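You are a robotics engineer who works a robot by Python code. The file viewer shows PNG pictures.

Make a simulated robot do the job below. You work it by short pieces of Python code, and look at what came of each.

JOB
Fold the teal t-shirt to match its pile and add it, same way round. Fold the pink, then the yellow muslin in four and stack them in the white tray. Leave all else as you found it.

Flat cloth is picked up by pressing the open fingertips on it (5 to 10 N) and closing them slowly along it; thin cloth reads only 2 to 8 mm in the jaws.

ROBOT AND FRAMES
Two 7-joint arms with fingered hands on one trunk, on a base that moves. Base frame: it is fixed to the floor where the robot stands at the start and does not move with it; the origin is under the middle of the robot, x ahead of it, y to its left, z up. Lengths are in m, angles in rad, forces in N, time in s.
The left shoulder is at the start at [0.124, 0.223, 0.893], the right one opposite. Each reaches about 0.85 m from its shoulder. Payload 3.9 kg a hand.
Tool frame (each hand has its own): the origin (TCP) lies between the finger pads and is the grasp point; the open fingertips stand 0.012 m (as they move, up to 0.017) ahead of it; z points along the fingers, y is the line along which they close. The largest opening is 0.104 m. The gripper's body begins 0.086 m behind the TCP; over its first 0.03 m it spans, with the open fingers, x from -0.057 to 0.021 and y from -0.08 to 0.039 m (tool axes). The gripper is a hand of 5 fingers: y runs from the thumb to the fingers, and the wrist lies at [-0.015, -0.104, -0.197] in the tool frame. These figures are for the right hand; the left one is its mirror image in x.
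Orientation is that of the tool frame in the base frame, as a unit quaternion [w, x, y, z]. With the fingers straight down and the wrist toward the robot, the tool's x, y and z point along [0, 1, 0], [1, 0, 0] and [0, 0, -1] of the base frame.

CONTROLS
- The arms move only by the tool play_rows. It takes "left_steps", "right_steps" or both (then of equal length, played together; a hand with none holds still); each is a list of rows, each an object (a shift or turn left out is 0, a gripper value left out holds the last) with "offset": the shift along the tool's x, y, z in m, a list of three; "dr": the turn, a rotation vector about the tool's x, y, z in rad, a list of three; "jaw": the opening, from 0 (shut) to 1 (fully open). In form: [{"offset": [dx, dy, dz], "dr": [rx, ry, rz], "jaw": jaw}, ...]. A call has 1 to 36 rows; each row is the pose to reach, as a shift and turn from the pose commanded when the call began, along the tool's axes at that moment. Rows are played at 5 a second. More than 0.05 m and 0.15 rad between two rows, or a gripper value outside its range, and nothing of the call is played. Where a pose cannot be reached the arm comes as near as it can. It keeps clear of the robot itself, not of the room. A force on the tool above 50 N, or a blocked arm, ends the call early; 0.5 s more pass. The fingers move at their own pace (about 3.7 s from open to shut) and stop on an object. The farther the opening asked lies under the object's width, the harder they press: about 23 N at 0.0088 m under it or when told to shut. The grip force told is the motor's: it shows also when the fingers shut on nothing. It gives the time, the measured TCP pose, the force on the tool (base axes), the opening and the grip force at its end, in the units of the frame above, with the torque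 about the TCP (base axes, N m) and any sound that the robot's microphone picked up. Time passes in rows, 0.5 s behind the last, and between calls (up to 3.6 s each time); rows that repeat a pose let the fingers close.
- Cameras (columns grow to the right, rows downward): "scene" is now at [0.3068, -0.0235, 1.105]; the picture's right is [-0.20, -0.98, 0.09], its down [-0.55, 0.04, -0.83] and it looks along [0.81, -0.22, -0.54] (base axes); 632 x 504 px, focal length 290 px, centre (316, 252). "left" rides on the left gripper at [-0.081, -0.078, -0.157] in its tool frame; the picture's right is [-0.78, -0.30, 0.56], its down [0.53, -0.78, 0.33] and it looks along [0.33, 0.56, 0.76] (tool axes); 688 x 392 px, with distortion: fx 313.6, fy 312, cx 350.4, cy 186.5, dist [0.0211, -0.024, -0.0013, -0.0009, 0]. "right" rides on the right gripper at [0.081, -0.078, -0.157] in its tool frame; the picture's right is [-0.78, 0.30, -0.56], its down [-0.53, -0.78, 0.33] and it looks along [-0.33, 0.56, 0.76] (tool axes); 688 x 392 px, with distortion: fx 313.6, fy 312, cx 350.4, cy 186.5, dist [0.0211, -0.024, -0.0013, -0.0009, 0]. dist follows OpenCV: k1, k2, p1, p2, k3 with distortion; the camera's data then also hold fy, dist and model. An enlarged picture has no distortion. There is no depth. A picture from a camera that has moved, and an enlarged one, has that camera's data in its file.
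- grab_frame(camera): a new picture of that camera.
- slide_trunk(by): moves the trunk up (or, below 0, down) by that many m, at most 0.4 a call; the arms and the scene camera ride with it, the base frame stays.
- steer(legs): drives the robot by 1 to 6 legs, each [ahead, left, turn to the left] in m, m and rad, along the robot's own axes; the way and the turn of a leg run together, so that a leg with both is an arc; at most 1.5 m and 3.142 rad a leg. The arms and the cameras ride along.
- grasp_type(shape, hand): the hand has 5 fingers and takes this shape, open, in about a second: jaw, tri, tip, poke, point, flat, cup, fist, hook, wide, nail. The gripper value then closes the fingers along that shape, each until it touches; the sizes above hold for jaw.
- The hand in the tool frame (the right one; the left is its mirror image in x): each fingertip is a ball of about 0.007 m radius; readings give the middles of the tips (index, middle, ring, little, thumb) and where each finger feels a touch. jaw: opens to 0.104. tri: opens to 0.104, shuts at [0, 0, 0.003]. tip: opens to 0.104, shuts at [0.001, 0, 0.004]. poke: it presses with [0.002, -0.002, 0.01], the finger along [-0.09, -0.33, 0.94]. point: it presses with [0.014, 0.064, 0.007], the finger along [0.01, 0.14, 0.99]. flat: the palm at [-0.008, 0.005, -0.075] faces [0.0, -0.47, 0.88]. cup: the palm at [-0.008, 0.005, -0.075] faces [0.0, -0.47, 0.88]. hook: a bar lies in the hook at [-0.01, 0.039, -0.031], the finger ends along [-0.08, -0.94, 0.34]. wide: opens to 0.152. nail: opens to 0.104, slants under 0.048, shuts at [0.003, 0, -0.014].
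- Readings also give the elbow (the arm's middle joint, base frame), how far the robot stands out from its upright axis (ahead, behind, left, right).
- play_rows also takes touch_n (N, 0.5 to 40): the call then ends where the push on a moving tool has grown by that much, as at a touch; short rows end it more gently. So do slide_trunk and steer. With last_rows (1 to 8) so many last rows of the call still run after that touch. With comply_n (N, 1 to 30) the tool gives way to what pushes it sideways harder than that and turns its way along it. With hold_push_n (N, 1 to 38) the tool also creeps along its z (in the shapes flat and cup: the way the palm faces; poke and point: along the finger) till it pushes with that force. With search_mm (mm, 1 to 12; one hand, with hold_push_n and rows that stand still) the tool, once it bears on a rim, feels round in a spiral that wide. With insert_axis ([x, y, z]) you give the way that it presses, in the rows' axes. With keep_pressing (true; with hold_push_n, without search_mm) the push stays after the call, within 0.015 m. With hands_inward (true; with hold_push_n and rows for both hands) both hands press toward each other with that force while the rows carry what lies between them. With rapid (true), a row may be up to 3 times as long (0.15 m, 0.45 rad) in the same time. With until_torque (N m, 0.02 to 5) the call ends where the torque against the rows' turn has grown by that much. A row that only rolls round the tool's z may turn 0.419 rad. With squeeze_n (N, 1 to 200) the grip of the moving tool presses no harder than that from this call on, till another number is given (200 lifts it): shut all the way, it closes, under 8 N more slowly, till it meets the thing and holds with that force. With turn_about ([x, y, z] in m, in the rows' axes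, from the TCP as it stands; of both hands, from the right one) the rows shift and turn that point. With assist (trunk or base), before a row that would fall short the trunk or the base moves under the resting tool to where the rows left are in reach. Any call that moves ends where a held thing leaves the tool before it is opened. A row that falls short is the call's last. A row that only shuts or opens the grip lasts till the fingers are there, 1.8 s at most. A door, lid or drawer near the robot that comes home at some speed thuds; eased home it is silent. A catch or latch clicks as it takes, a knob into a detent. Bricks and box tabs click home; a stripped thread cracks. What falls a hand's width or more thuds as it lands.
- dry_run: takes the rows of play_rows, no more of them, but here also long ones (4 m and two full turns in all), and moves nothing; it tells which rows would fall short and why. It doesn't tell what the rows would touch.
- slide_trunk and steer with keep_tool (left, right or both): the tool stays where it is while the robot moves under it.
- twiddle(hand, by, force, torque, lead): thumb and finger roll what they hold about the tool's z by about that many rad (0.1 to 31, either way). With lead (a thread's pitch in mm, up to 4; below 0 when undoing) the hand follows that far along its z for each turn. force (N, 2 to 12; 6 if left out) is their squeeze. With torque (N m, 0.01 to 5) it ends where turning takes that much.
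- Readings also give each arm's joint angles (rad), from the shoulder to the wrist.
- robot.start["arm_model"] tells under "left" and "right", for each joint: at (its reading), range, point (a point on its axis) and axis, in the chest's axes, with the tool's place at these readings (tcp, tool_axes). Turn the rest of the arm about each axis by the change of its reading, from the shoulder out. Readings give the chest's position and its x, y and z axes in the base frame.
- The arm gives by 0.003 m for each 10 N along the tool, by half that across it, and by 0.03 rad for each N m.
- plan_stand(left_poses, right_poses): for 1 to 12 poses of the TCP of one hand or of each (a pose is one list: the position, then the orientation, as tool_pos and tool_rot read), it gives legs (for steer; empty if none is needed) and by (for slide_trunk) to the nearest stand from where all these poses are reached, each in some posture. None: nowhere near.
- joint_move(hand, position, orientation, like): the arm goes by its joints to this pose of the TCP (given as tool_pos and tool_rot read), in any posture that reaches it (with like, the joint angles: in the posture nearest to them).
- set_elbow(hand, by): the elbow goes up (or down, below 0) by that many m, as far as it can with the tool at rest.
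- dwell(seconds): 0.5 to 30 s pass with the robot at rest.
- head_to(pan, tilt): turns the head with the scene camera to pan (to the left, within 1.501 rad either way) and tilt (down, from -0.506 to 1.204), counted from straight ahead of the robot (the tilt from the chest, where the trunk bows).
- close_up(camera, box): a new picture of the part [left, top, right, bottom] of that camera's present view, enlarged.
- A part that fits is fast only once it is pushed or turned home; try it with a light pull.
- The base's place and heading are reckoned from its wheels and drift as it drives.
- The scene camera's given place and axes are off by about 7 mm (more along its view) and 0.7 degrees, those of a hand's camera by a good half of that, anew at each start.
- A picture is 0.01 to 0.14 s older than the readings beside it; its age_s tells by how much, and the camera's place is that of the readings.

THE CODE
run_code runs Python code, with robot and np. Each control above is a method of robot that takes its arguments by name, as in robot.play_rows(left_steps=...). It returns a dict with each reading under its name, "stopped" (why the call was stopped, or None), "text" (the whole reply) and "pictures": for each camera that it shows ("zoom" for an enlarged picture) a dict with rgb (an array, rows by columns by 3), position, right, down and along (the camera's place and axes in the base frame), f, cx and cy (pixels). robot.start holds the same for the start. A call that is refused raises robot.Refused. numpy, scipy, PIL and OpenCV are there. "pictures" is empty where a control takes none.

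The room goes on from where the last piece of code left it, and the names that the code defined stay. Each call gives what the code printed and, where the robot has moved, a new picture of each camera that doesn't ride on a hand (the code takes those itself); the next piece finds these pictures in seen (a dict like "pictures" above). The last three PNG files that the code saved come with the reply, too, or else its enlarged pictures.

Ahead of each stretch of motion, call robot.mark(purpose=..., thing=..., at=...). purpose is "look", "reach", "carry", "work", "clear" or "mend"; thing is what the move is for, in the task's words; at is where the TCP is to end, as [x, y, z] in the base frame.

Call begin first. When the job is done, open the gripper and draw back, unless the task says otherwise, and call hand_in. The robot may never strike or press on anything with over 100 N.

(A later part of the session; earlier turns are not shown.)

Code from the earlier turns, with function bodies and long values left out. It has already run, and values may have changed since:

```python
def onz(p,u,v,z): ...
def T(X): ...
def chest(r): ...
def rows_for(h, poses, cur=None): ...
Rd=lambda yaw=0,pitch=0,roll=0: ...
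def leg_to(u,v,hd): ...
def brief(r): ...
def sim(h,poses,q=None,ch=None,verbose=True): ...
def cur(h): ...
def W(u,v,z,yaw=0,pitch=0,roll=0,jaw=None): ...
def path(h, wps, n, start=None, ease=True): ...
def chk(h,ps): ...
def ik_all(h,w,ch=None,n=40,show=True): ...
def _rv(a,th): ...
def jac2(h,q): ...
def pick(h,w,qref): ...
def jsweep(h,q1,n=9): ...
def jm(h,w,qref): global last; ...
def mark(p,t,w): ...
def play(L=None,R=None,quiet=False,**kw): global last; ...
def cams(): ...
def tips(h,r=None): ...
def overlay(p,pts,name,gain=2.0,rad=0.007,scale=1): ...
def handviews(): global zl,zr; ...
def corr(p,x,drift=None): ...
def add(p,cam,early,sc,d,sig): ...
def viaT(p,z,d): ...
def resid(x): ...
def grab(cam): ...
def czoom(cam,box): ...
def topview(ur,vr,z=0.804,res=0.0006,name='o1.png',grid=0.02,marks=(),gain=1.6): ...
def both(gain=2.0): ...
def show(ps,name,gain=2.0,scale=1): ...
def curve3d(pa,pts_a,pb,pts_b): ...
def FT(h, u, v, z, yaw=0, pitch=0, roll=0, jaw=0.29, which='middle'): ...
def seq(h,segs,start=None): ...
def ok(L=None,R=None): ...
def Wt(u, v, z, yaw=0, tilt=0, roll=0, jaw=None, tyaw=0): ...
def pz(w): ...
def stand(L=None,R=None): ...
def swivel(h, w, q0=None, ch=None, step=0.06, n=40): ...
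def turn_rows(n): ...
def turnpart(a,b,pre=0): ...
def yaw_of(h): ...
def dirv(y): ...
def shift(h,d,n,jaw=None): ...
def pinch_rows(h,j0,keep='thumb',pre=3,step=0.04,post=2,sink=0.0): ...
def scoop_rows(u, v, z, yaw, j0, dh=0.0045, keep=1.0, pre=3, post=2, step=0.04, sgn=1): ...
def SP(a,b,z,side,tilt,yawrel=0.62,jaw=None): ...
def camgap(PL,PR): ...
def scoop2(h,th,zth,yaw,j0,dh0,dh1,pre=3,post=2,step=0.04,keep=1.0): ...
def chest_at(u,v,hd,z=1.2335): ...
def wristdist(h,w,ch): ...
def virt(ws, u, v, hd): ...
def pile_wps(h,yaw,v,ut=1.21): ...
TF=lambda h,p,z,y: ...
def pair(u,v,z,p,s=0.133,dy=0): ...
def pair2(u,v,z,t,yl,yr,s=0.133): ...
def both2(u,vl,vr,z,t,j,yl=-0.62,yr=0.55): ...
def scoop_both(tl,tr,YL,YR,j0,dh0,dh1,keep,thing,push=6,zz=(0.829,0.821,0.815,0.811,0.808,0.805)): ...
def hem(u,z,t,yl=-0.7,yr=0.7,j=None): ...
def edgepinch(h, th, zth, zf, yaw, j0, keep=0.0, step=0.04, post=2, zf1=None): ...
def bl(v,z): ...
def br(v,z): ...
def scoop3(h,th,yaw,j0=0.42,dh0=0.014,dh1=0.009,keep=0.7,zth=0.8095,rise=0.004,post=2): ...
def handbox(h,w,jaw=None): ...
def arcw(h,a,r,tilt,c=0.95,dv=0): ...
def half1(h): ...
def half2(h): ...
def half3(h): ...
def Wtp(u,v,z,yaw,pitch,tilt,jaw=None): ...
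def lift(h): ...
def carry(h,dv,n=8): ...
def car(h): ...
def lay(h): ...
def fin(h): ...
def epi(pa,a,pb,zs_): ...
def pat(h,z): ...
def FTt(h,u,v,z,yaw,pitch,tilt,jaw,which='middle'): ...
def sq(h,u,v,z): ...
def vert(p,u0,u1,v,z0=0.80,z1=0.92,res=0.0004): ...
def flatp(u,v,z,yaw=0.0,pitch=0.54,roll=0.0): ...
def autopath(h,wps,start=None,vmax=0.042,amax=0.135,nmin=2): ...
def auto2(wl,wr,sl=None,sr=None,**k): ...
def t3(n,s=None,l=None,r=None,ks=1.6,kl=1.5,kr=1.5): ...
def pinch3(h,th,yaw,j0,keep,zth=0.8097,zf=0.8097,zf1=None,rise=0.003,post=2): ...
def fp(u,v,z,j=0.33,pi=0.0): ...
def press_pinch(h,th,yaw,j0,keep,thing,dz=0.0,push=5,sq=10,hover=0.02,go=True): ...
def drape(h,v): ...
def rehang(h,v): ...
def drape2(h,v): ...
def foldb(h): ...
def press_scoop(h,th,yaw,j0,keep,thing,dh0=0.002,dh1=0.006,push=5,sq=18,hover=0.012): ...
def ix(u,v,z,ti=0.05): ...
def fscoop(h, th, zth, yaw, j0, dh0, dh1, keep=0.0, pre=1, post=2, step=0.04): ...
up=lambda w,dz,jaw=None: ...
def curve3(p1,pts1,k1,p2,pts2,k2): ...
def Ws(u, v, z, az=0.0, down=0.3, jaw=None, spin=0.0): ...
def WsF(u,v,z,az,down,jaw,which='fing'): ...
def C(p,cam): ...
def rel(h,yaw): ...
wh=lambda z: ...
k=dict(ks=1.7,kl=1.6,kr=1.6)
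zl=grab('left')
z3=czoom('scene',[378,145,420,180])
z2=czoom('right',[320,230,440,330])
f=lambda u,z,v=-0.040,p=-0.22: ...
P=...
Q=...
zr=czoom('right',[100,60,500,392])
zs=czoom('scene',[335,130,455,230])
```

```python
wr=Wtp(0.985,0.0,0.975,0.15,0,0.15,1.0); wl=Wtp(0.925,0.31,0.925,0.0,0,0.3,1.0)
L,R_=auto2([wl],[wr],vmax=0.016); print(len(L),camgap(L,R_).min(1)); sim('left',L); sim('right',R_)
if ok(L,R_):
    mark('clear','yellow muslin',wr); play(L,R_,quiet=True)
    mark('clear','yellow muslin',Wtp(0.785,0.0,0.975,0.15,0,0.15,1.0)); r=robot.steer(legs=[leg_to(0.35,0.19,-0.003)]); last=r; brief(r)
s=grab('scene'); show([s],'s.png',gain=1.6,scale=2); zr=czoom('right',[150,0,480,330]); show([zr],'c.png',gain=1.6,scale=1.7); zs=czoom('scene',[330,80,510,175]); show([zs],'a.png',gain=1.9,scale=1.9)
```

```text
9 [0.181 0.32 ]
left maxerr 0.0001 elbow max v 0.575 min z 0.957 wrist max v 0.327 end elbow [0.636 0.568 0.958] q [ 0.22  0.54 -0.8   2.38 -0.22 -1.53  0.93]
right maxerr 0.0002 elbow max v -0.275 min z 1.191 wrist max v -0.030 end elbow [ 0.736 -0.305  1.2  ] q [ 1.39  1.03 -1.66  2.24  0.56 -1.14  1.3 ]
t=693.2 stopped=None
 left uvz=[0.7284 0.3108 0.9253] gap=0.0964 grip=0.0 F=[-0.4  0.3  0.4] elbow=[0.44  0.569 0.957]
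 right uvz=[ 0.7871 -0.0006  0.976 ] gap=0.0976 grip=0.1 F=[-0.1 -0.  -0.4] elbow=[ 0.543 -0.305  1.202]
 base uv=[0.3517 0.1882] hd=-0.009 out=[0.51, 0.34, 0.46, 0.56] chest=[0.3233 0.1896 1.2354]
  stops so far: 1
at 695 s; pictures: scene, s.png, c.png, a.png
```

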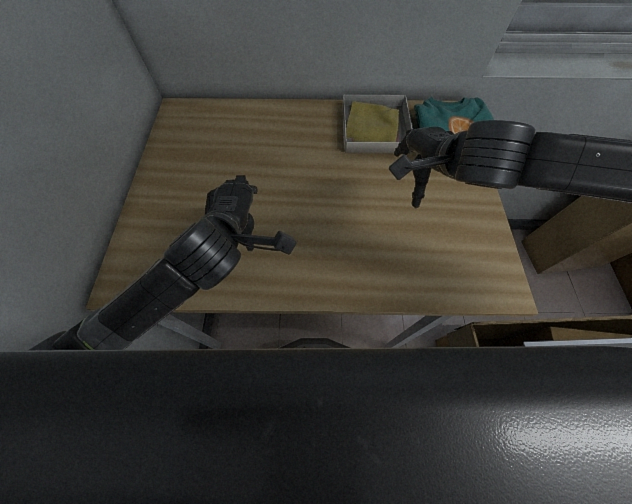

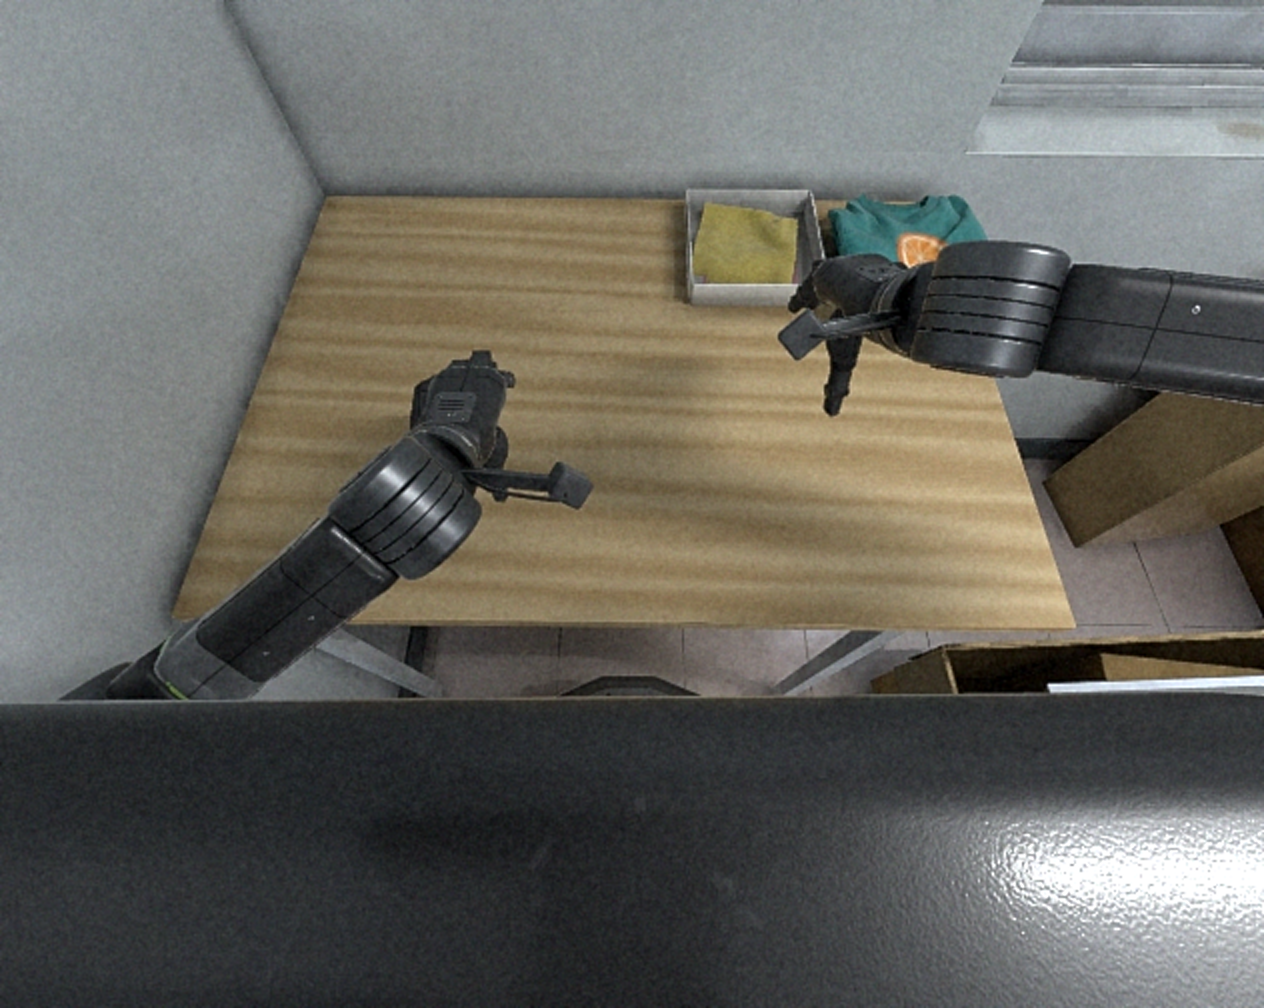

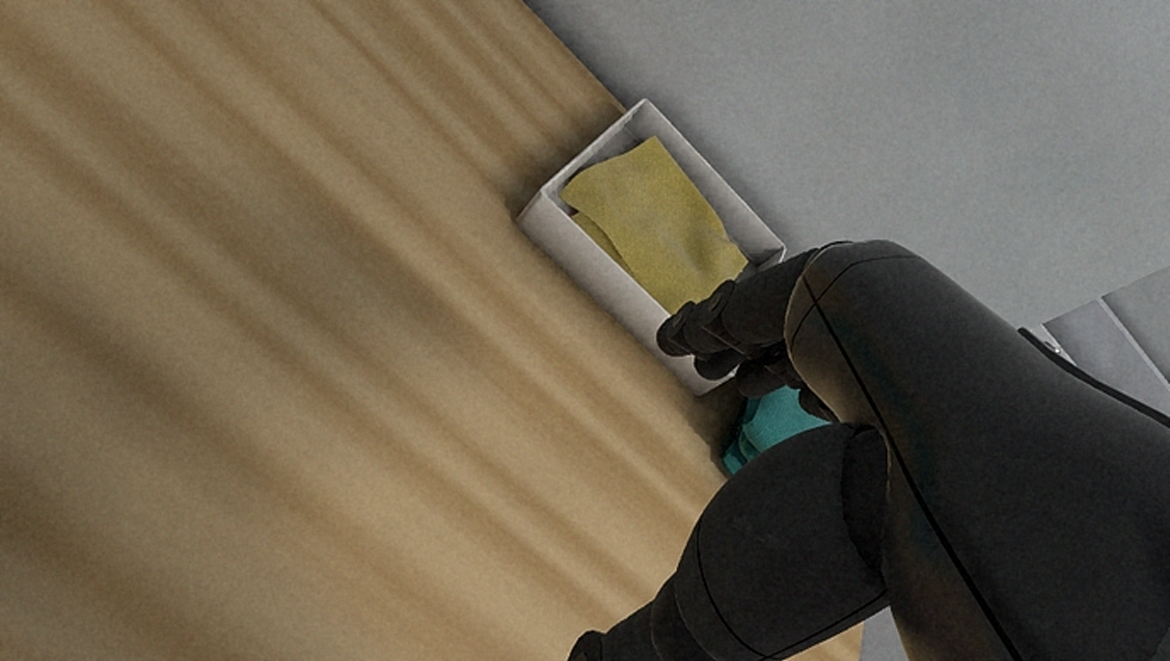

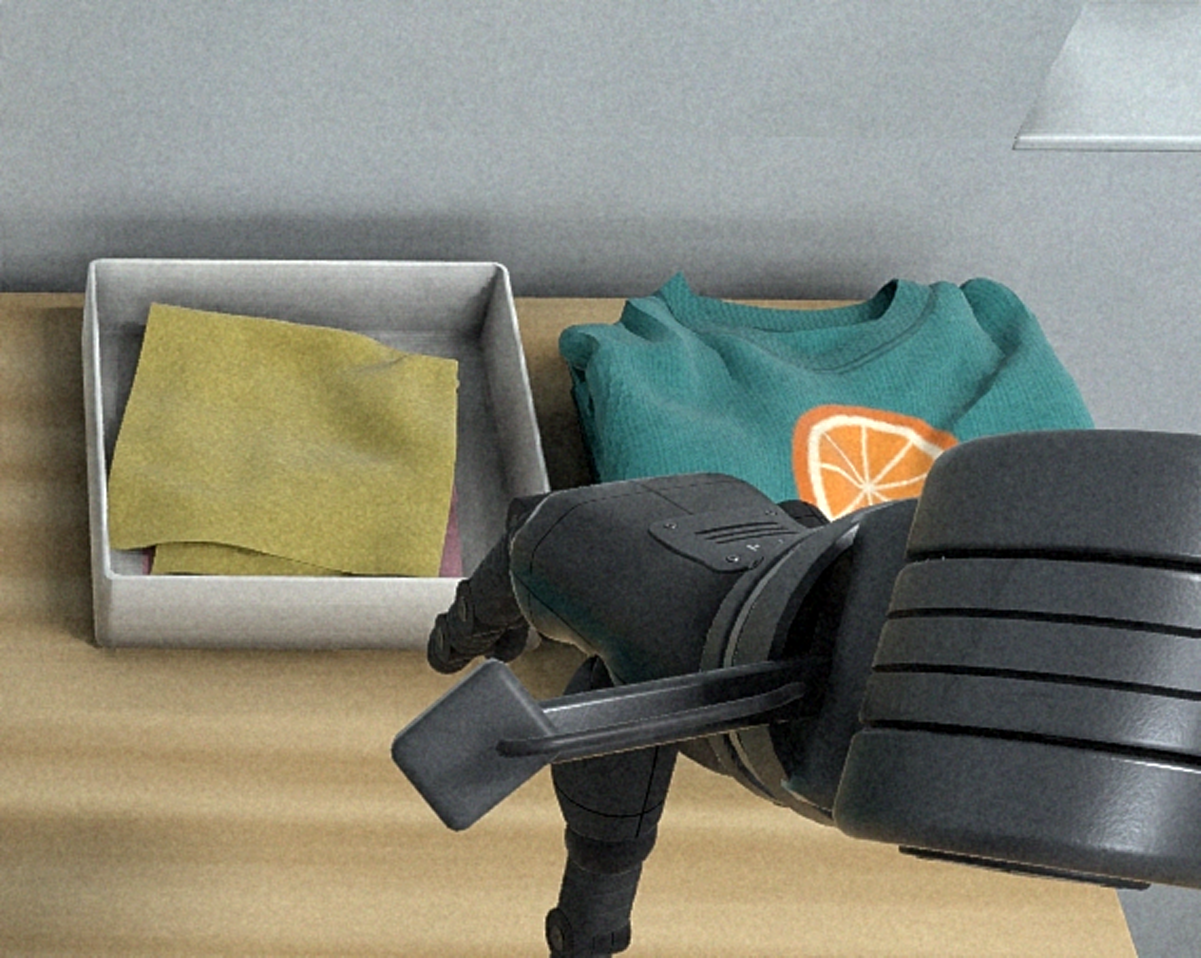

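Request:
hand_in()

```text
Handed in.
```

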